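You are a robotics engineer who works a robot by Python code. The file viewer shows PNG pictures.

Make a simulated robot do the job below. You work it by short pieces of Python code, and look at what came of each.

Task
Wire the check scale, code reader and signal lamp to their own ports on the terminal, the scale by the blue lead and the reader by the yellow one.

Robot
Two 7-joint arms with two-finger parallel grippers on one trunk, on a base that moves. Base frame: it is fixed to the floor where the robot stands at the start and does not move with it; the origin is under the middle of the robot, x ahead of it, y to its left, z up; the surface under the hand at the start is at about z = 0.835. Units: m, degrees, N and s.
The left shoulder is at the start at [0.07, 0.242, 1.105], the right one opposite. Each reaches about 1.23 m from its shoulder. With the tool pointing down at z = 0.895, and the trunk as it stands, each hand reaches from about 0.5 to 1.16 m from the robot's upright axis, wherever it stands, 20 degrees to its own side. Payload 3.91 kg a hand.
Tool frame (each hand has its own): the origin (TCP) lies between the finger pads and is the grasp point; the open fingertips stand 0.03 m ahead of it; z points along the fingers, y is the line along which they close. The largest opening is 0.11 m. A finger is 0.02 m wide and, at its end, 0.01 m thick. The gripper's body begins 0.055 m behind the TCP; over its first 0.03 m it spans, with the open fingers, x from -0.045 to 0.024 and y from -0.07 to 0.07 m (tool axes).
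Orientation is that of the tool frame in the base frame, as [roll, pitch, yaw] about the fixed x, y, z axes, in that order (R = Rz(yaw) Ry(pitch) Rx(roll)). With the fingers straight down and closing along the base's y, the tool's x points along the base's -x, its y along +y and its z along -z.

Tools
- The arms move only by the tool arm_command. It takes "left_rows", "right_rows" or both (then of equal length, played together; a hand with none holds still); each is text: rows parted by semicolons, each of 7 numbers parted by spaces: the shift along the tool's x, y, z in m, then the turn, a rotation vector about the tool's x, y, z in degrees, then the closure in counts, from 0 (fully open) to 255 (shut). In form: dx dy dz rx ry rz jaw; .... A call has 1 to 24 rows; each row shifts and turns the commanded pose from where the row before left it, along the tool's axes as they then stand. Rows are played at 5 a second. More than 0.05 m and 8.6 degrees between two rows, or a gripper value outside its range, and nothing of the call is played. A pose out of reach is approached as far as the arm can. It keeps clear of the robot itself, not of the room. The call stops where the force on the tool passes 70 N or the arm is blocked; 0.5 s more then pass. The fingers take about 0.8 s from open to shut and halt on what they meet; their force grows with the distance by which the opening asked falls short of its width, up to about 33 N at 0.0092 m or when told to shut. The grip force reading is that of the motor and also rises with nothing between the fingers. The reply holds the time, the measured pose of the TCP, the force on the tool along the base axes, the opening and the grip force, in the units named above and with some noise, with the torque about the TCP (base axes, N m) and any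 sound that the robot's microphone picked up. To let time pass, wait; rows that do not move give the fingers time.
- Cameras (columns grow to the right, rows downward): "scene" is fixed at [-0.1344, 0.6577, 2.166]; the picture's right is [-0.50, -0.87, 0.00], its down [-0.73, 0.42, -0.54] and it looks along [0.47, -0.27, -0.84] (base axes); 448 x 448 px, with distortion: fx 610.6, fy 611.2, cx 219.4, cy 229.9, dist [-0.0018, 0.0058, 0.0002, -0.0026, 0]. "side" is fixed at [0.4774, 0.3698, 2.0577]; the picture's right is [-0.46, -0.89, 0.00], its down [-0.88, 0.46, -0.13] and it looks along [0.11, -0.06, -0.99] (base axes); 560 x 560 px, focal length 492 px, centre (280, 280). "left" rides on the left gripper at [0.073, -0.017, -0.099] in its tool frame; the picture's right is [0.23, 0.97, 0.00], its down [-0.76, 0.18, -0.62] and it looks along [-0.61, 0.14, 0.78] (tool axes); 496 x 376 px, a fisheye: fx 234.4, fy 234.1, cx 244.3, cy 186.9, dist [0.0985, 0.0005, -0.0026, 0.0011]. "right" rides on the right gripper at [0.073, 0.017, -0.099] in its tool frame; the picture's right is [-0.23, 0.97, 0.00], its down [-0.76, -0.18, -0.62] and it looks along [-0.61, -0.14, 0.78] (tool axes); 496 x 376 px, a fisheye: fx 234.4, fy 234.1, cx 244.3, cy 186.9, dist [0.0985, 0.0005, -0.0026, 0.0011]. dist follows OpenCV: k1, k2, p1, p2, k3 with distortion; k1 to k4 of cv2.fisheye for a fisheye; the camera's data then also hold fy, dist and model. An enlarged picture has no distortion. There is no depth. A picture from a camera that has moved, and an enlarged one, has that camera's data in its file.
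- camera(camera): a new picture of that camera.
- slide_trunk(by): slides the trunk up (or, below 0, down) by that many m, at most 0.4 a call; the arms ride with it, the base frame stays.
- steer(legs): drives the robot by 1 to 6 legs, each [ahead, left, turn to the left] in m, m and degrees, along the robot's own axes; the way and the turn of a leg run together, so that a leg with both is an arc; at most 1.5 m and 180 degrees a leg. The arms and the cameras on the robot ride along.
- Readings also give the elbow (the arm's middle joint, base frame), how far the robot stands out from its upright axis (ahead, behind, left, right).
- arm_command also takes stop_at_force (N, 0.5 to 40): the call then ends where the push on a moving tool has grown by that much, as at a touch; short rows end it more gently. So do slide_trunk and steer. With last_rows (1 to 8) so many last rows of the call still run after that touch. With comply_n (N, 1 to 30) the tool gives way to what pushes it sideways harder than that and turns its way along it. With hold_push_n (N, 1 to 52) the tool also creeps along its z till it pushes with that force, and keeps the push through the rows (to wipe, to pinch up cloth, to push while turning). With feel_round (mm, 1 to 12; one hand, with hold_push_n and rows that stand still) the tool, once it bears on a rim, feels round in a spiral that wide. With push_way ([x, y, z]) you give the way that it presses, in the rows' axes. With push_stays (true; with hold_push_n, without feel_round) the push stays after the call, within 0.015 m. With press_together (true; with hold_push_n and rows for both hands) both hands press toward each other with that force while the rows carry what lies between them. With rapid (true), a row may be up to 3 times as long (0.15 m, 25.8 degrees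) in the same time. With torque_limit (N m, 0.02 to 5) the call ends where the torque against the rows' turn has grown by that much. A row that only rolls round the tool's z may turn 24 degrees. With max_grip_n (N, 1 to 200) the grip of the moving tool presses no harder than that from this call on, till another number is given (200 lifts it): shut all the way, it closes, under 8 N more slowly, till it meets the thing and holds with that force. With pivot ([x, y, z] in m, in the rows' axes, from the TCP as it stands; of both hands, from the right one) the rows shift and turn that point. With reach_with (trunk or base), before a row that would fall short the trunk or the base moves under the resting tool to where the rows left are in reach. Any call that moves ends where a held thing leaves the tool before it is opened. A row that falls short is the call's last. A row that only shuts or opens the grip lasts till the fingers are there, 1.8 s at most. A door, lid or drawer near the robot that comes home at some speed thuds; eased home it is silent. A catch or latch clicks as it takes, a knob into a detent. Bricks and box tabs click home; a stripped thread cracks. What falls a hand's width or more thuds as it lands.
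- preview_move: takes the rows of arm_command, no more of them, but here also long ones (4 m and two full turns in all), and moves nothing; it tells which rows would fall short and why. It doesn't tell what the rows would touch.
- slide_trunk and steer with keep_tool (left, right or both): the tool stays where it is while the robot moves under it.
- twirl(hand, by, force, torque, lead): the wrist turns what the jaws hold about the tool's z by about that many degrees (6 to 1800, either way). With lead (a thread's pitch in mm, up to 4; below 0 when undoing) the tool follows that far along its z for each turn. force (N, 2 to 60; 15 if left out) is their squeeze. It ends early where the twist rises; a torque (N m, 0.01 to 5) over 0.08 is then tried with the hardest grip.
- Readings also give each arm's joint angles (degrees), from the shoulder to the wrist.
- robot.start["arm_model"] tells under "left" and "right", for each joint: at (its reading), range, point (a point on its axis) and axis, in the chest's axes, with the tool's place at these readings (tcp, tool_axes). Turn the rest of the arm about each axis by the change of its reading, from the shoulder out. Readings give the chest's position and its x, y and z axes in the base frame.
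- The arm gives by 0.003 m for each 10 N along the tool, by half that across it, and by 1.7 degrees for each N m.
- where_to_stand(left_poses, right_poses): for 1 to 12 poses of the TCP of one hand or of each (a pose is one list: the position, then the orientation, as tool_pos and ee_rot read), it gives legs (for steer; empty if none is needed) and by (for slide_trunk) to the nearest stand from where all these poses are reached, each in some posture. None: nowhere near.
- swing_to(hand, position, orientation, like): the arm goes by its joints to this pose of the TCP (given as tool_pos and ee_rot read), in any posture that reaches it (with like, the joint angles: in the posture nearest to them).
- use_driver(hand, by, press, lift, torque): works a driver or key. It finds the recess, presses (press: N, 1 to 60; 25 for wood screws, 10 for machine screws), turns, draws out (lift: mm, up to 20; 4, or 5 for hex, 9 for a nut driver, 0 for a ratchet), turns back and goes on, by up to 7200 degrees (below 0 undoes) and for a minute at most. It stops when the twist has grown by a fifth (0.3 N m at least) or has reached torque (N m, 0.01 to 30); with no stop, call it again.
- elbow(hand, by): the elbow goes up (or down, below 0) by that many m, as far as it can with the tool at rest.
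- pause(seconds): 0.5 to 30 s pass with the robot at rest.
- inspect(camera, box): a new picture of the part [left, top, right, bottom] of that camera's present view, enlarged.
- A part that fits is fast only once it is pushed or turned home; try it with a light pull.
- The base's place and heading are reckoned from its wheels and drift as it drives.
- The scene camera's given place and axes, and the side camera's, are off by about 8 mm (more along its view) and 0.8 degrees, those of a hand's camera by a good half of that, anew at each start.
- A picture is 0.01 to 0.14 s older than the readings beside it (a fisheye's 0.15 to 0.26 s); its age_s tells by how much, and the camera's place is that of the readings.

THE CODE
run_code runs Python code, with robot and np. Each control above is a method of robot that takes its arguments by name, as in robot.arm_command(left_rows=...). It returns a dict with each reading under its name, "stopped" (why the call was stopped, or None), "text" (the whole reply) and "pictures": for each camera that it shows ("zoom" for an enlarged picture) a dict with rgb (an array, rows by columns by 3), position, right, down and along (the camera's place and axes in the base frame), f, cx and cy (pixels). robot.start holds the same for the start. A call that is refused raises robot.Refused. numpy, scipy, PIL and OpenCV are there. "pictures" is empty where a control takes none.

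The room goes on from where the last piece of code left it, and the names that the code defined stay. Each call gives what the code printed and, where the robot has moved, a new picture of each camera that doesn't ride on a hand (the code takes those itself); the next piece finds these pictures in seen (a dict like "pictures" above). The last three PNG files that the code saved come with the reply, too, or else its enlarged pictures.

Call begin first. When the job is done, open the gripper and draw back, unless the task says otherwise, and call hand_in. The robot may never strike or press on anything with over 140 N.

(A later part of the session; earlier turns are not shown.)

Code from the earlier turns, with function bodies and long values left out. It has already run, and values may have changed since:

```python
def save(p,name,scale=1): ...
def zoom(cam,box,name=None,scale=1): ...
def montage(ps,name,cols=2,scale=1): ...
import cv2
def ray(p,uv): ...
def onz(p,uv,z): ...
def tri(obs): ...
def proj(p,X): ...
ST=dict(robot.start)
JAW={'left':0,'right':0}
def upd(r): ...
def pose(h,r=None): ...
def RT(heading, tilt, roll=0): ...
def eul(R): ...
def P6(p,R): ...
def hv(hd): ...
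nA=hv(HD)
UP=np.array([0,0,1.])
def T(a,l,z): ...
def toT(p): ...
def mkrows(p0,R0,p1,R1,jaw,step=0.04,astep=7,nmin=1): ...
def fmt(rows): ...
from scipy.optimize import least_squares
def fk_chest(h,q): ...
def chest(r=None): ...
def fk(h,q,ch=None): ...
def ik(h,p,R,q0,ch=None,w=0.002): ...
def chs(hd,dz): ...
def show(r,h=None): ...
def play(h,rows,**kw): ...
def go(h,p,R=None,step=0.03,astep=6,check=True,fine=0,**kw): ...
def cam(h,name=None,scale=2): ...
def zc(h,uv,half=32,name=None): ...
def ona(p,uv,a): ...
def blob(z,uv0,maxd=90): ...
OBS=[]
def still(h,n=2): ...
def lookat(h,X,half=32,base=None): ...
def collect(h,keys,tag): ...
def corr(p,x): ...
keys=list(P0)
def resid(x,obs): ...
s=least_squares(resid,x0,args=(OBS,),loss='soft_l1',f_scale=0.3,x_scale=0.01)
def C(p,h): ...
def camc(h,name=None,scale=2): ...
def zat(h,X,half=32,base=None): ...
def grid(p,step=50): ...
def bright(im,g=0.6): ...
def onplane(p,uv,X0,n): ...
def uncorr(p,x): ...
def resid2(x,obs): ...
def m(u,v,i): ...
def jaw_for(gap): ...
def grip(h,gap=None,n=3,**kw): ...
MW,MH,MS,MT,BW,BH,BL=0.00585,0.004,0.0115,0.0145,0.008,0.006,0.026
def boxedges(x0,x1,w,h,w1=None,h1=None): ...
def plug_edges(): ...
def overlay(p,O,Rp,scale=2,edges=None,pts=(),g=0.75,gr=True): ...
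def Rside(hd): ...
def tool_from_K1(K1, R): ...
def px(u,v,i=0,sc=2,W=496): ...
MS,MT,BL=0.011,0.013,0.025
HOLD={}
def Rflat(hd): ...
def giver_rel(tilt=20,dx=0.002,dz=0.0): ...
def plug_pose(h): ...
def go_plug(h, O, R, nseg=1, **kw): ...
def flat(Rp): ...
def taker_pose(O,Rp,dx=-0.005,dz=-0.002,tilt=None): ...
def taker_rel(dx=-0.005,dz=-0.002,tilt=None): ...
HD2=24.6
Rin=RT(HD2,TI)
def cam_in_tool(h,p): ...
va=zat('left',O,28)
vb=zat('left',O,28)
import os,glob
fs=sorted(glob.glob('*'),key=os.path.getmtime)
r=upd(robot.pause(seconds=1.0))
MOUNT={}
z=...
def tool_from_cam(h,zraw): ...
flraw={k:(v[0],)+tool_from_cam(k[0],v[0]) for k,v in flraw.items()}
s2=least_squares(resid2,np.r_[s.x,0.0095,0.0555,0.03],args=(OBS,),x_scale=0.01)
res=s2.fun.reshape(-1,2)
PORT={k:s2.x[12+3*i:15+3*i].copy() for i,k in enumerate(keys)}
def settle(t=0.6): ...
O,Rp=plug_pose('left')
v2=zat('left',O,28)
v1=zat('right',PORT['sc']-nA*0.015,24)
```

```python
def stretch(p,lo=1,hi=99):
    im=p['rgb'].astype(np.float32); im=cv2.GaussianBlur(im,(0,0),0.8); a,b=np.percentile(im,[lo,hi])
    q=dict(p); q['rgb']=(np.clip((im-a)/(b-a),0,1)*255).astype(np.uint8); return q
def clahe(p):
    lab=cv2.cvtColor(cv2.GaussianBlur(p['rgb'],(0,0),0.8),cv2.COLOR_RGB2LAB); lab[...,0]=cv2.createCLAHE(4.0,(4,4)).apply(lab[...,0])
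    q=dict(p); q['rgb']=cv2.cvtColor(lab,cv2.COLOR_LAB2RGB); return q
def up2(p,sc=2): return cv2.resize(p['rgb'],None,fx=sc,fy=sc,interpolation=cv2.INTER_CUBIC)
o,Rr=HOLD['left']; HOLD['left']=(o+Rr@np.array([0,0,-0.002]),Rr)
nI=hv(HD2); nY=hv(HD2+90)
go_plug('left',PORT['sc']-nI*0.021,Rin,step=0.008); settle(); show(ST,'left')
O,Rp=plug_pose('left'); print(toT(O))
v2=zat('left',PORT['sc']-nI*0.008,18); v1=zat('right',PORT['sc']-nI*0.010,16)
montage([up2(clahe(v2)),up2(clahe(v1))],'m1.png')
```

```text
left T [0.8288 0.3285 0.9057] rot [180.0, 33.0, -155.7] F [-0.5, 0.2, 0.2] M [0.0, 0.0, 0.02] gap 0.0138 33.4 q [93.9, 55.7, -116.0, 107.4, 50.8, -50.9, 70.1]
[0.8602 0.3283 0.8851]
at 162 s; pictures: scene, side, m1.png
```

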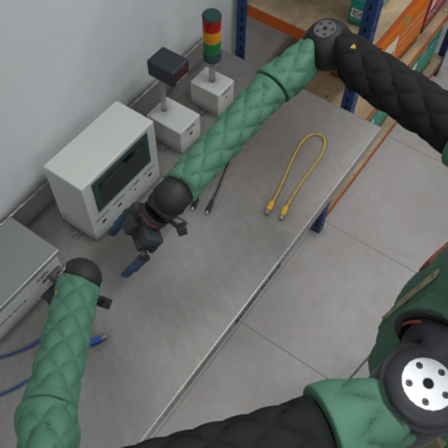

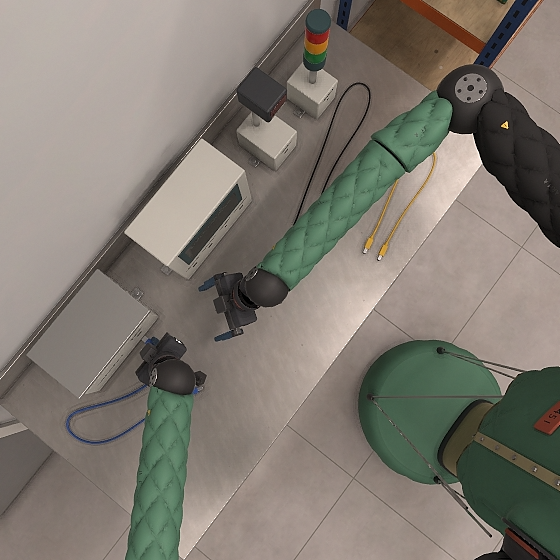

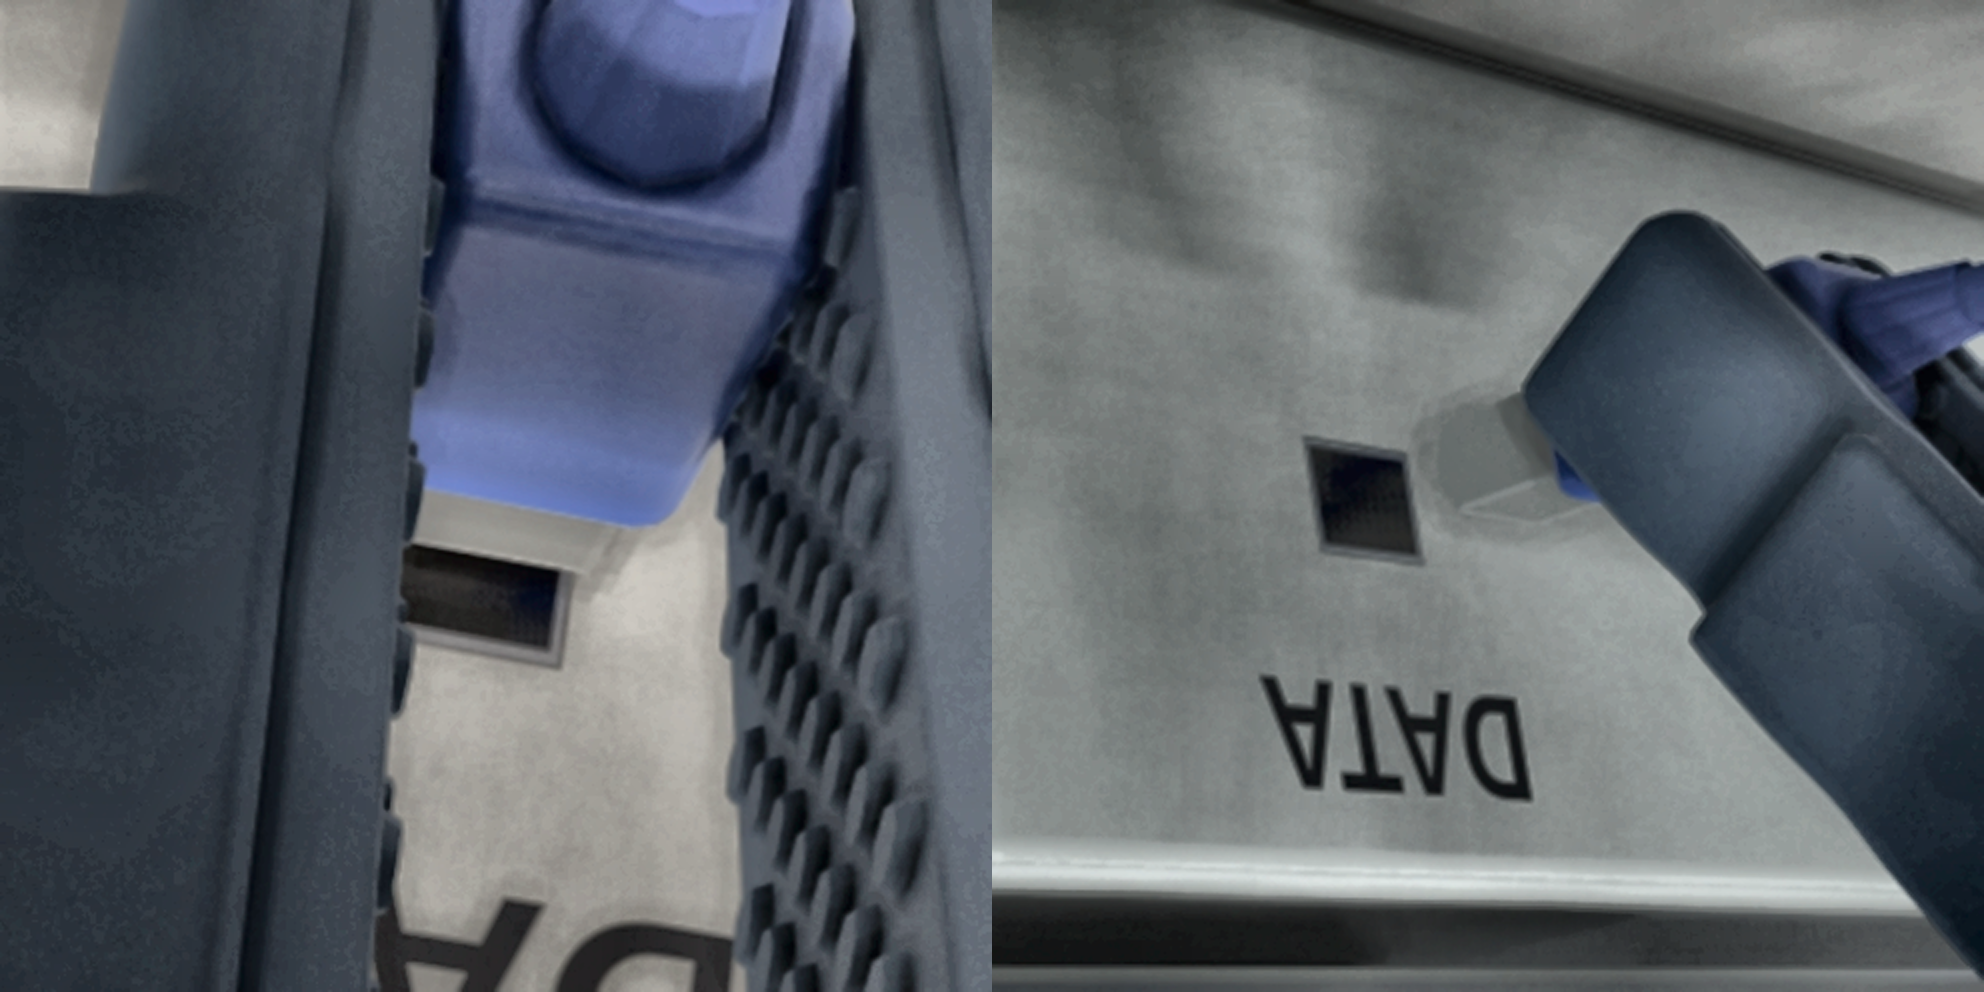

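```python
RI=np.array([nI,nY,UP]).T
PW,PH=0.00645,0.0045
def anchor(p,pairs):
    # shift camera so that known points fall on their pixels
    q=dict(p); sh=[]
    for X,uv in pairs:
        o,d=ray(p,uv); v=X-o; sh.append(v-d*(v@d))
    q['position']=p['position']+np.mean(sh,0); return q
def fit_origin(obs,Rp,O0):
    # obs: (picture, model point in plug frame, pixel)
    def f(x):
        out=[]
        for p,m_,uv in obs:
            o,d=ray(p,uv); v=x+Rp@np.array(m_)-o; e=v-d*(v@d); out+=list(e*1000)
        return out
    s_=least_squares(f,O0,x_scale=0.001); return s_.x,np.linalg.norm(s_.fun.reshape(-1,3),axis=1)
Pt=PORT['sc']
a2=anchor(v2,[(Pt+RI@[0,PW,PH],px(549,651))]); a1=anchor(v1,[(Pt,px(1364,501,1))])
print('anchor shifts',toT(a2['position']-v2['position'])*1000,toT(a1['position']-v1['position'])*1000)
Of,er=fit_origin([(a2,(MS,MW,MH),px(579,573)),(a1,(MS,-MW,MH),px(1464,511,1)),(a1,(MS,MW,MH),px(1535,521,1))],Rp,O)
print('origin rel port mm',RI.T@(Of-Pt)*1000,er,'nominal',RI.T@(O-Pt)*1000)
pe=[Pt+RI@[0,a_*PW,b_*PH] for a_ in(-1,1) for b_ in(-1,1)]
montage([overlay(clahe(a2),Of,Rp,pts=pe,g=1),overlay(clahe(a1),Of,Rp,pts=pe,g=1)],'m1.png')
```

```text
anchor shifts [-0.2438  2.2463  0.094 ] [-1.3553  1.9127  2.4228]
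origin rel port mm [-25.8864  -0.3639   1.9343] [0.0878 0.5436 0.5443] nominal [-22.4225  -0.5532  -0.6795]
at 162 s; pictures: m1.png
```

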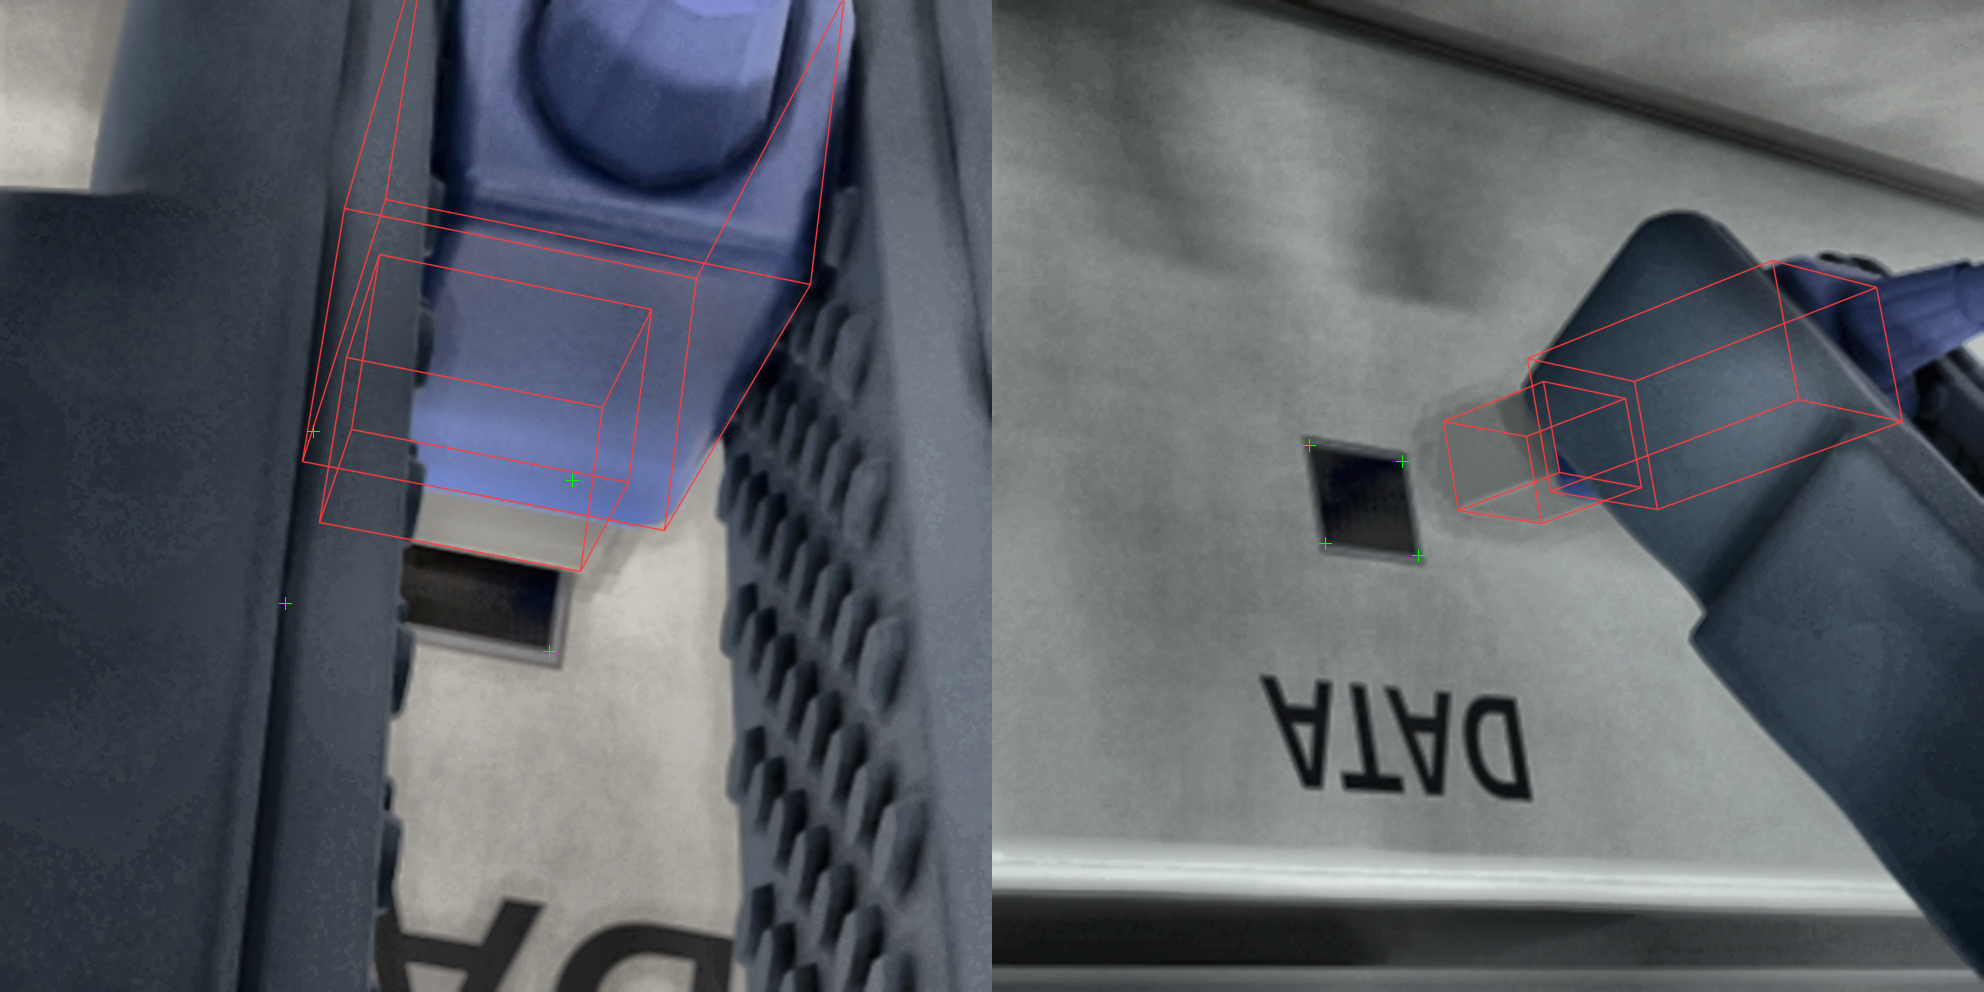

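```python
def nudge(h,d,n=None,tail=1,**kw):
    p,R=pose(h); d=np.array(d,float); n=n or int(max(1,np.ceil(np.linalg.norm(d)/0.004)))
    rows=[list(R.T@d/n)+[0,0,0,JAW[h]]]*n+[[0]*6+[JAW[h]]]*tail
    r=play(h,rows,**kw)
    if r.get('stopped'): print('STOPPED',r['stopped'])
    return r
JAW['left']=255
p_before=pose('left')[0]; rel=RI.T@(Of-Pt)
nudge('left',RI@np.array([0.0109,0.0004,-0.0019])); settle(); show(ST,'left')
rel_pred=rel+RI.T@(pose('left')[0]-p_before); print('pred',rel_pred*1000)
v2=zat('left',Pt-nI*0.005,18); v1=zat('right',Pt-nI*0.006,16)
montage([up2(clahe(v2)),up2(clahe(v1))],'m1.png')
```

```text
left T [0.8422 0.3292 0.9028] rot [-180.0, 33.0, -155.5] F [-0.3, 1.0, -0.3] M [0.0, 0.02, -0.02] gap 0.0138 33.0 q [93.5, 54.9, -115.7, 105.7, 51.4, -50.3, 69.3]
pred [-12.5764   0.3612  -0.9657]
at 163 s; pictures: scene, side, m1.png
```

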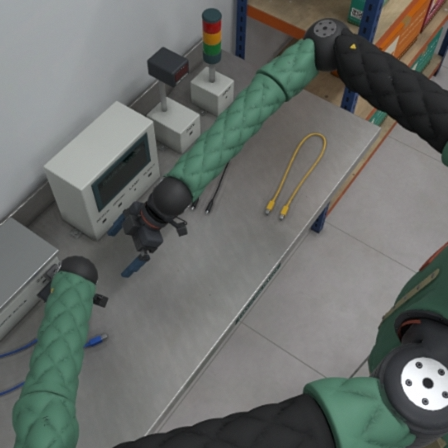

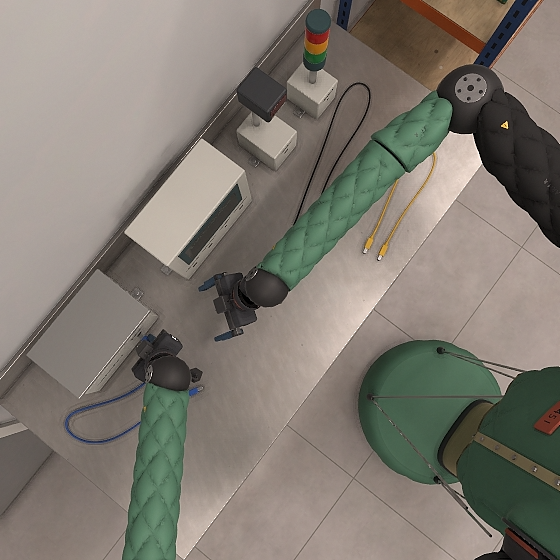

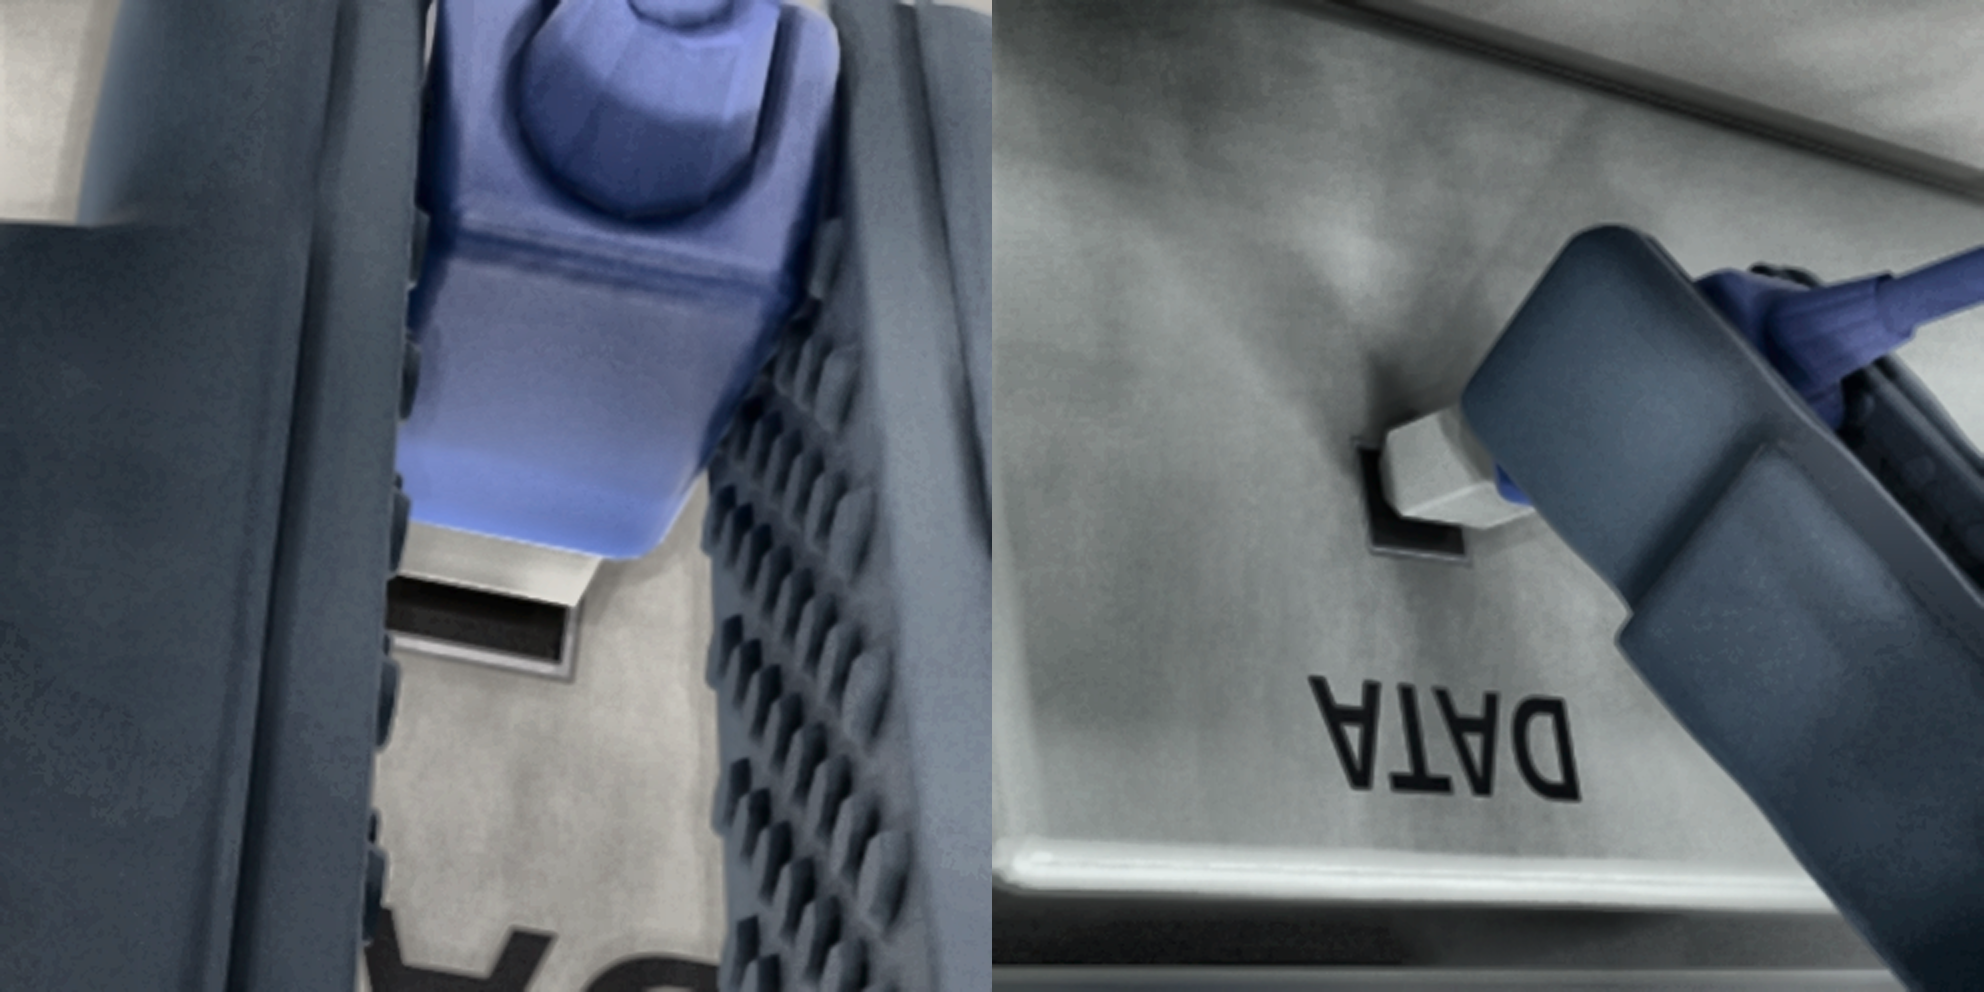

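```python
O,Rp=plug_pose('left')
a2=anchor(v2,[(Pt+RI@[0,PW,PH],px(559,663))]); a1=anchor(v1,[(Pt+RI@[0,PW,PH],px(1463,555,1)),(Pt+RI@[0,-PW,PH],px(1375,545,1))])
Of,er=fit_origin([(a2,(MS,MW,MH),px(573,607)),(a1,(MS,-MW,MH),px(1403,516,1)),(a1,(MS,MW,MH),px(1481,529,1))],Rp,O)
print('origin rel port mm',RI.T@(Of-Pt)*1000,er,'nominal',RI.T@(O-Pt)*1000)
```

```text
origin rel port mm [-13.6246   0.5673  -1.3178] [0.0489 0.2764 0.2591] nominal [-9.1122  0.2814 -3.5795]
at 163 s; pictures: none, as the robot has not moved
```

```python
p_ref=pose('left')[0]; rel_ref=RI.T@(Of-Pt)
def state(h,r=None):
    r=r or ST
    rel=(rel_ref+RI.T@(pose(h,r)[0]-p_ref))*1000; F=RI.T@np.array(r[h+'_contact_force']); M=RI.T@np.array(r[h+'_wrist_torque'])
    extra=[l for l in r['text'].split('\n') if any(w in l.lower() for w in('sound','click','heard','thud','snap','sank','sink','felt'))]
    print('rel',rel.round(2),'F',F.round(1),'M',M.round(2),'gap',r[h+'_finger_gap'],extra)
    return rel,F
r=nudge('left',RI@np.array([0,-0.0005,0.0011]),tail=2); state('left')
for i in range(5):
    r=nudge('left',nI*0.002,n=2,tail=2,stop_at_force=10); rel,F=state('left')
    if r.get('stopped') or F[0]<-8: break
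print(r['text'])
v2=zat('left',Pt-nI*0.005,18); v1=zat('right',Pt-nI*0.006,16)
montage([up2(clahe(v2)),up2(clahe(v1))],'m1.png',scale=0.7)
```

```text
rel [-15.57   1.13   0.88] F [-0.5 -0.4 -0.5] M [-0.02 -0.02  0.  ] gap 0.0138 []
rel [-13.67   0.7    0.18] F [ 0.8 -0.5  0. ] M [-0.02 -0.    0.02] gap 0.0138 []
rel [-12.25  -0.28   0.38] F [ 0.3  0.3 -0.7] M [-0.01  0.04 -0.03] gap 0.0138 []
rel [-11.57  -0.48   0.78] F [-2.8 -0.6 -0.3] M [-0.04  0.05 -0.07] gap 0.0138 []
rel [-6.82  0.53 -0.52] F [-3.2 -1.  -0.2] M [0.03 0.07 0.  ] gap 0.0138 []
rel [-6.76  0.18  0.38] F [-5.1 -0.4 -0.3] M [-0.01  0.12 -0.03] gap 0.0138 []
t: 169.1
left_tool_pos: [0.6328, 0.6546, 0.9045]
left_ee_rot: [180.0, 32.7, -155.7]
left_contact_force: [-4.5, -2.5, -0.3]
left_mean force: [-4.02, -2.54, -0.14]
left_wrist_torque: [-0.06, 0.1, -0.03]
left_finger_gap: 0.0138
left_grip_force: 33.2
left_joint angles: [93.4, 54.3, -115.4, 104.5, 52.5, -50.1, 68.2]
left_elbow: [0.1025, 0.7752, 1.2642]
right_tool_pos: [0.6219, 0.4738, 0.9398]
right_ee_rot: [-179.8, 41.7, -99.0]
right_contact_force: [0.1, 0.0, 0.4]
right_mean force: [0.37, -0.4, 0.04]
right_wrist_torque: [-0.01, 0.01, 0.01]
right_finger_gap: 0.1096
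right_grip_force: 0.1
right_joint angles: [86.8, 21.5, -105.0, 103.0, 54.7, -39.6, 42.8]
right_elbow: [0.7026, -0.126, 1.2274]
left joints allow a turn about the tool's z of: [250.0, -120.0]
trunk travel left (down, up): [-0.706, 0.234]
robot x, y, heading: [0.0028, -0.0017, 24.6]
stands out: [0.872, 0.27, 0.76, 0.484]
chest position: [0.0094, 0.0079, 1.2606]
chest axes: [[0.9094, 0.4158, -0.0099], [-0.4158, 0.9094, -0.0026], [0.0079, 0.0065, 0.9999]]
at 169 s; pictures: scene, side, m1.png
```

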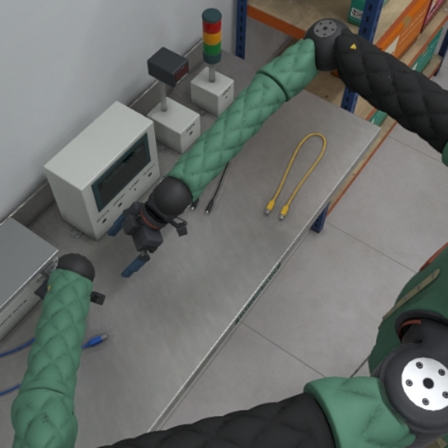

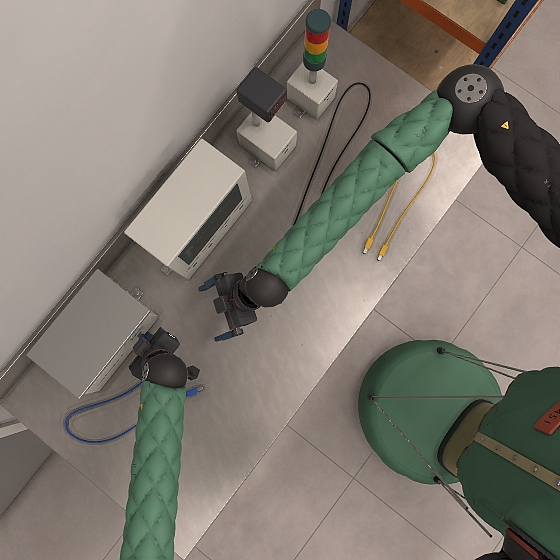

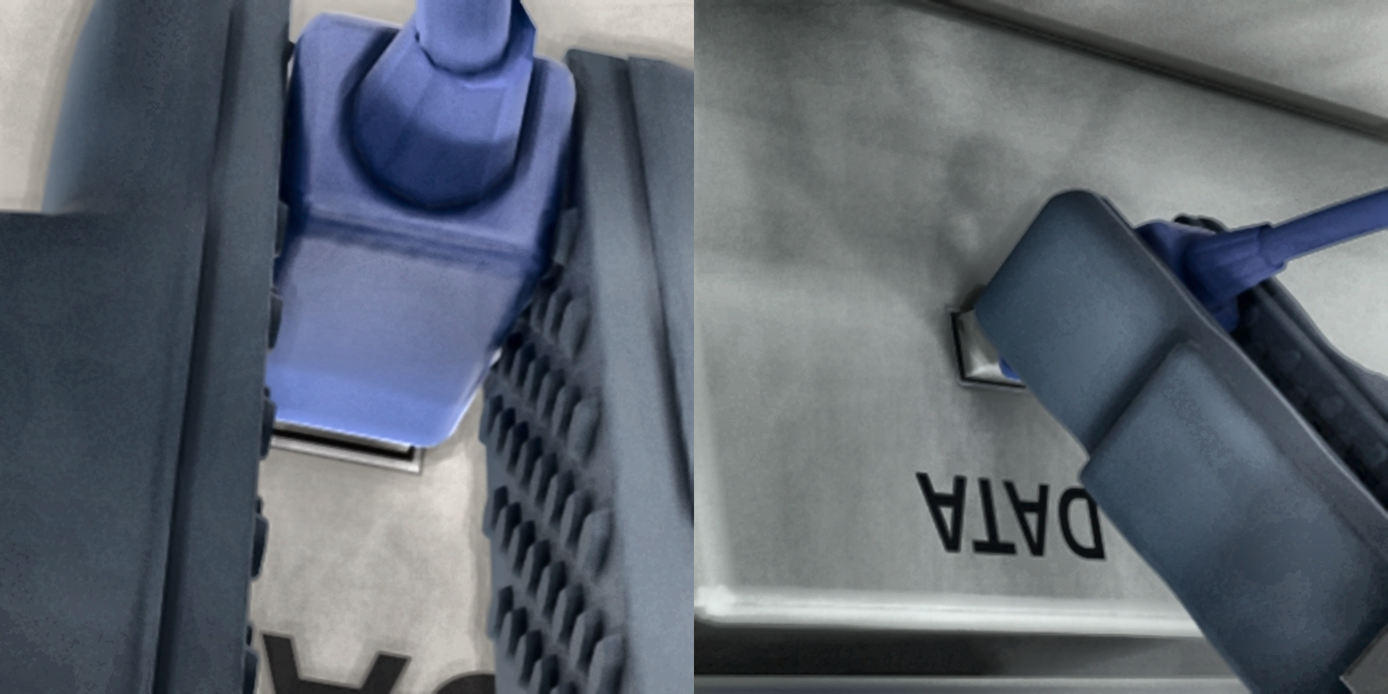

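```python
def state(h,r=None):
    r=r or ST
    rel=(rel_ref+RI.T@(pose(h,r)[0]-p_ref))*1000; F=RI.T@np.array(r[h+'_contact_force']); M=RI.T@np.array(r[h+'_wrist_torque'])
    known=('t:','left','right','trunk','robot','stands','chest')
    extra=[l for l in r['text'].split('\n') if not l.startswith(known)]
    print('rel',rel.round(2),'F',F.round(1),'M',M.round(2),'gap',r[h+'_finger_gap'],extra)
    return rel,F
for i in range(8):
    r=nudge('left',nI*0.002,n=2,tail=2,stop_at_force=14); rel,F=state('left')
    if r.get('stopped') or F[0]<-16: break
v2=zat('left',Pt-nI*0.005,18); v1=zat('right',Pt-nI*0.006,16)
montage([up2(clahe(v2)),up2(clahe(v1))],'m1.png',scale=0.7)
```

```text
rel [-3.98 -0.22  0.08] F [-7.6 -0.6  1.1] M [-0.    0.11 -0.01] gap 0.0138 []
rel [-3.4  -0.16  0.08] F [-11.8  -0.6   3.3] M [ 0.    0.12 -0.02] gap 0.0138 []
rel [-3.11  0.48 -0.02] F [-8.3  0.3  1.2] M [-0.02  0.08  0.01] gap 0.0138 ['heard: snap']
rel [-2.66  0.5   0.08] F [-9.3 -0.   0.8] M [ 0.    0.12 -0.01] gap 0.0138 []
rel [-0.53 -0.37  0.78] F [-12.9  -0.3   0.7] M [ 0.01  0.18 -0.04] gap 0.0138 []
rel [-0.39 -0.32  0.88] F [-19.5  -0.8  -0.1] M [-0.    0.29 -0.07] gap 0.0138 []
at 175 s; pictures: scene, side, m1.png
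```

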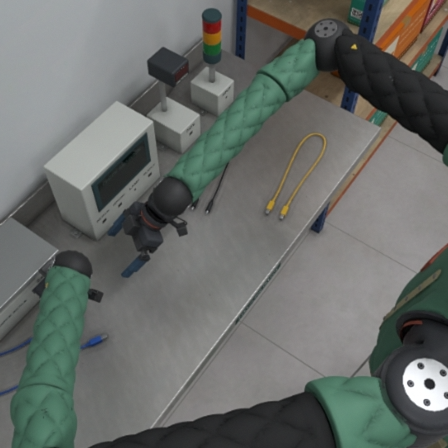

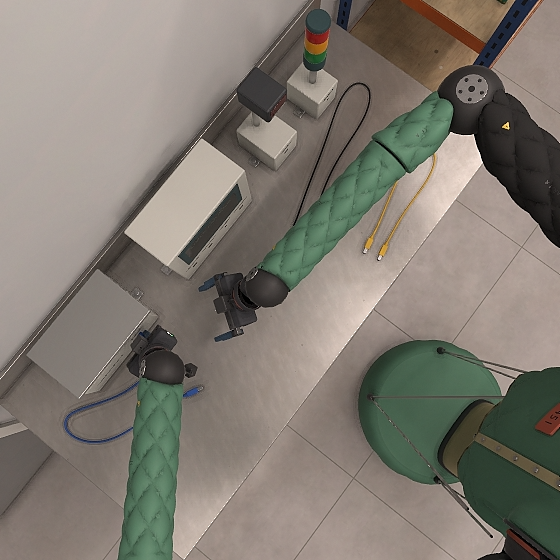

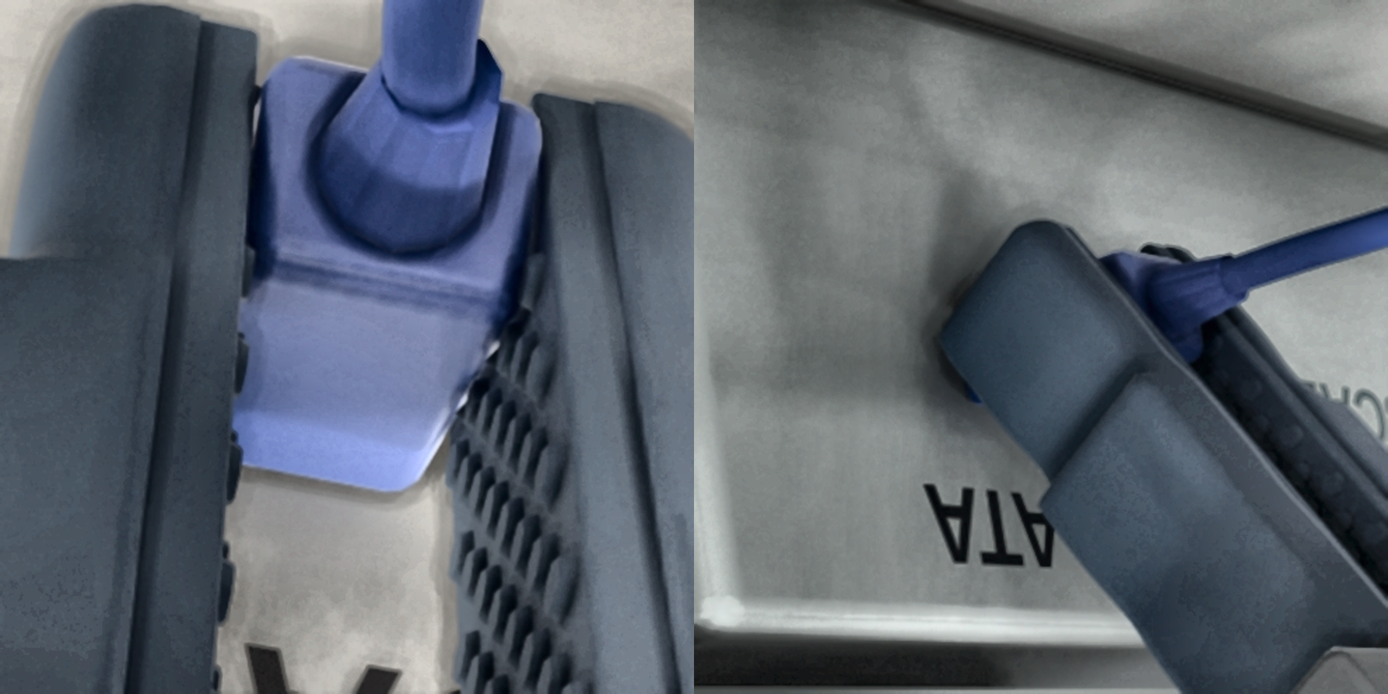

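```python
r=nudge('left',nI*0.001,n=1,tail=2); state('left')
for i in range(10):
    r=nudge('left',-nI*0.0015,n=1,tail=2); rel,F=state('left')
    if F[0]>3.0 or rel[0]<-2.5: break
```

```text
rel [-0.34 -0.45  0.98] F [-22.3   1.5   1. ] M [-0.02  0.33 -0.03] gap 0.0138 []
rel [-0.34 -0.45  0.88] F [-17.3   0.6   0.7] M [ 0.01  0.29 -0.02] gap 0.0138 []
rel [-0.44 -0.41  0.78] F [-13.   -0.2   0.8] M [0.01 0.23 0.  ] gap 0.0138 []
rel [-0.53 -0.37  0.68] F [-8.3 -0.7 -0.1] M [-0.    0.11 -0.03] gap 0.0138 []
rel [-0.53 -0.37  0.58] F [-6.6 -0.  -0.1] M [-0.04  0.06 -0.05] gap 0.0138 []
rel [-0.66 -0.42  0.38] F [1.3 0.7 2.2] M [ 0.02 -0.12  0.01] gap 0.0138 []
rel [-0.79 -0.47  0.28] F [ 6.5 -0.9 -0.8] M [ 0.05 -0.09  0.  ] gap 0.0138 []
at 180 s; pictures: scene, side
```

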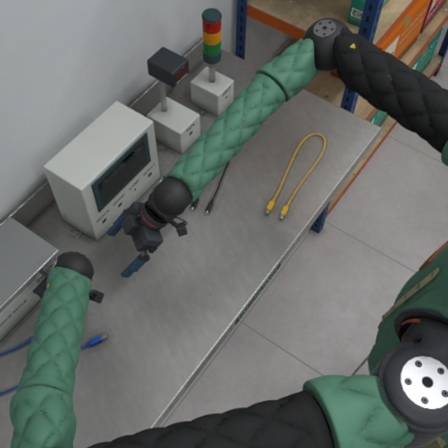

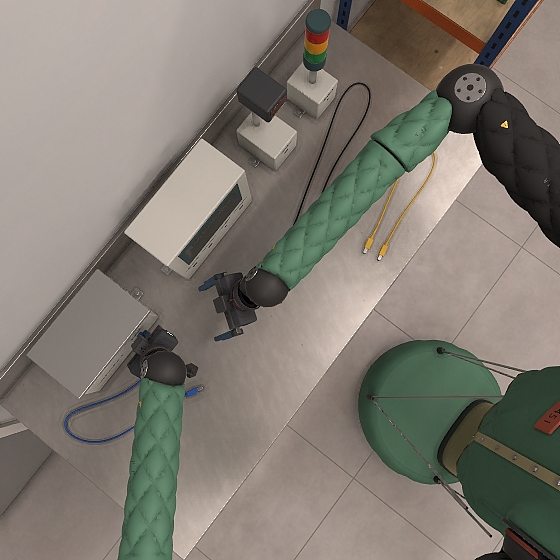

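```python
def to_force(h,target,step=0.0015,maxn=10):
    # along the insertion axis; target<0 is pushing
    for i in range(maxn):
        F=RI.T@np.array(ST[h+'_contact_force'])
        sg=1 if F[0]>target else -1
        if i>0 and sg!=sg0: break
        sg0=sg
        r=nudge(h,nI*step*sg,n=1,tail=2); state(h)
        if r.get('stopped'): break
to_force('left',-10); to_force('left',-5)
r=grip('left',0.03,4); state('left')
p,R=pose('left'); go('left',p+UP*0.04-nI*0.02,R,step=0.01,stop_at_force=6)
go('left',T(0.78,0.36,1.0),R)
settle()
v2=zat('left',Pt-nI*0.015,24); v1=zat('right',Pt-nI*0.015,16)
montage([up2(clahe(v2)),up2(clahe(v1))],'m1.png',scale=0.7)
save(zoom('side',[40,330,240,470]),'z.png',1.5)
```

```text
rel [-0.75 -0.38  0.38] F [ 4.2 -1.1  0. ] M [-0.04 -0.08 -0.05] gap 0.0138 []
rel [-0.71 -0.29  0.48] F [-2.6 -2.6  0.2] M [-0.    0.01 -0.07] gap 0.0138 []
rel [-0.58 -0.24  0.68] F [-8.5 -2.2  0.4] M [-0.06  0.11 -0.05] gap 0.0138 []
rel [-0.53 -0.37  0.68] F [-12.1  -0.6   1.4] M [-0.01  0.19 -0.04] gap 0.0138 []
rel [-0.53 -0.37  0.68] F [-8.3 -2.1  0. ] M [-0.02  0.11 -0.07] gap 0.0138 []
rel [-0.53 -0.37  0.58] F [-4.3 -0.5  1.1] M [ 0.03  0.09 -0.06] gap 0.0138 []
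rel [-0.85 -0.11  0.78] F [-1.6  0.6  0.2] M [ 0.01 -0.04 -0.01] gap 0.0298 []
at 190 s; pictures: scene, side, m1.png, z.png
```

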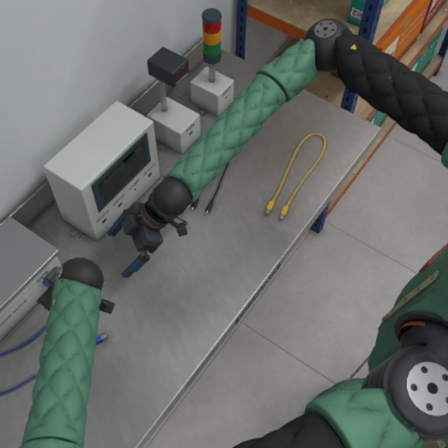

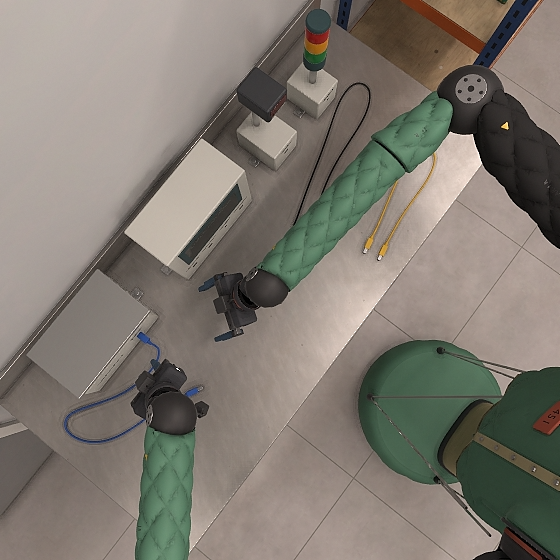

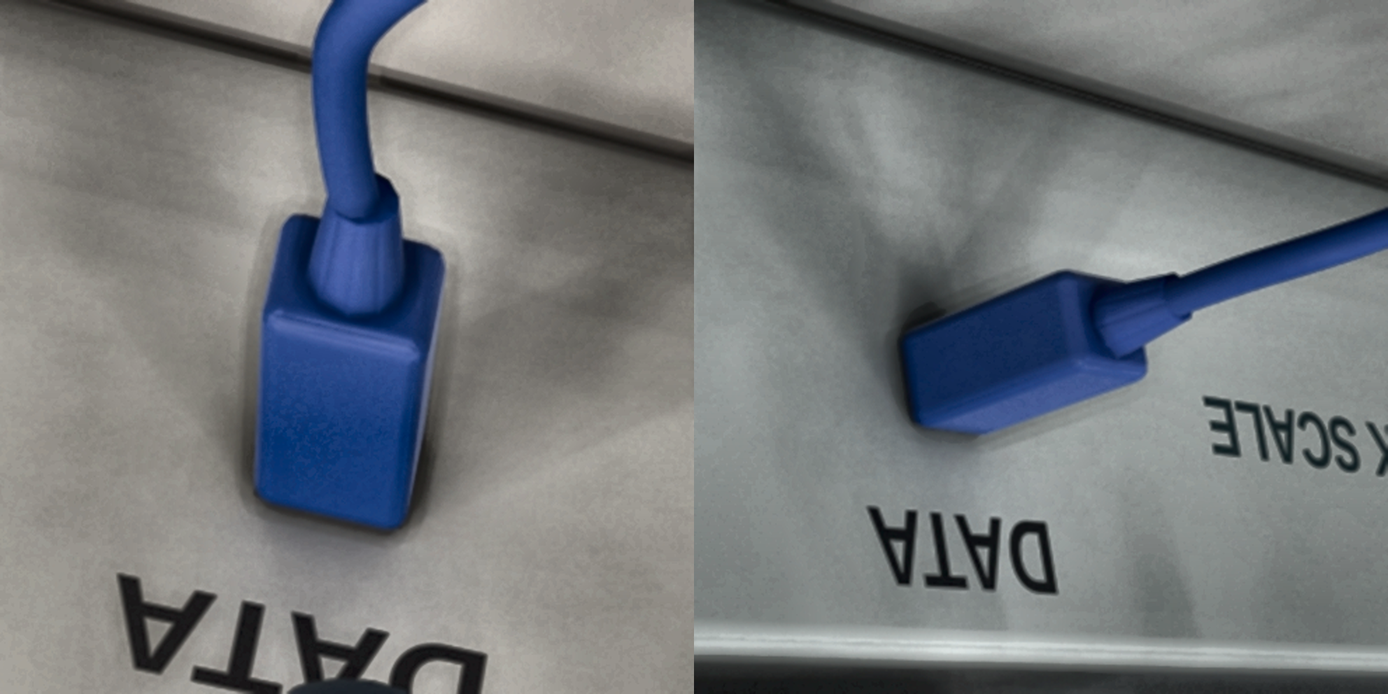

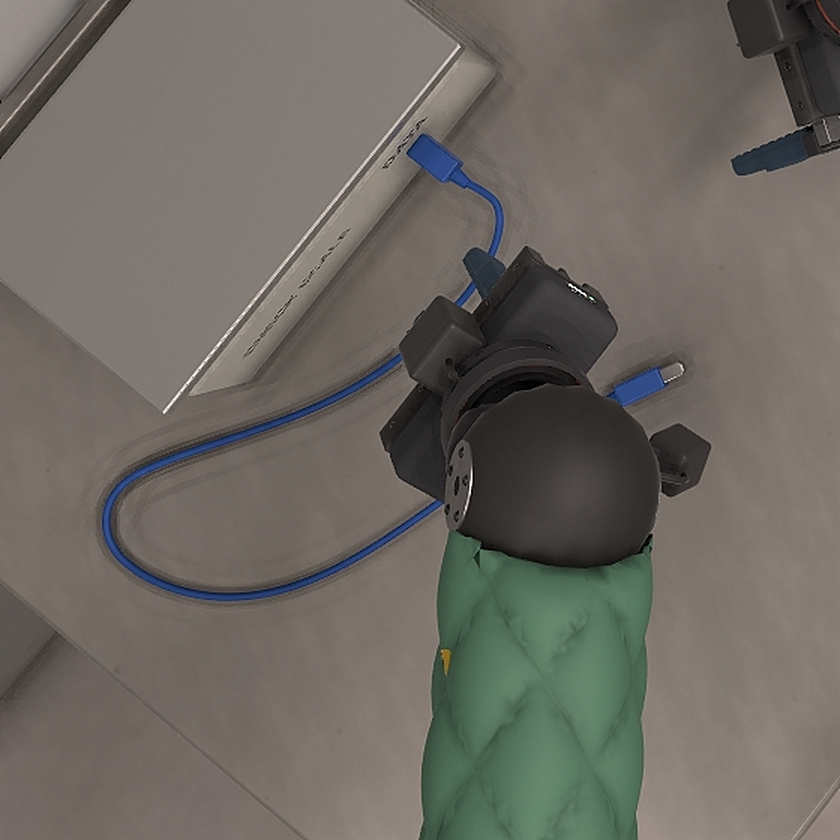

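```python
FZ=0.0293
def tool_from_K1(K1,R): return K1-R@np.array([-0.0095,0,FZ])
ZT=0.834
go('left',np.array([0.44,0.76,1.06]),RT(-85,32))
OA=np.array([0.483,0.608,0.8416]); hA=-93
grip('right',0.026)
Rg=RT(hA+180,20)
go('right',tool_from_K1(OA+hv(hA)*0.03+UP*0.10,Rg),Rg)
r=go('right',tool_from_K1(OA+hv(hA)*0.012+UP*0.04,Rg),Rg); settle(); show(ST,'right')
v1=zat('right',OA,32); v2=zat('left',OA,24)
montage([overlay(v1,OA,Rside(hA)),overlay(v2,OA,Rside(hA))],'m1.png')
```

```text
right T [0.6784 0.3202 0.9053] rot [179.8, 20.1, -92.9] F [-0.1, 0.1, -0.2] M [0.0, -0.02, 0.02] gap 0.0255 0.1 q [89.8, 1.1, -107.5, 92.3, 77.0, -54.9, 34.2]
at 199 s; pictures: scene, side, m1.png
```

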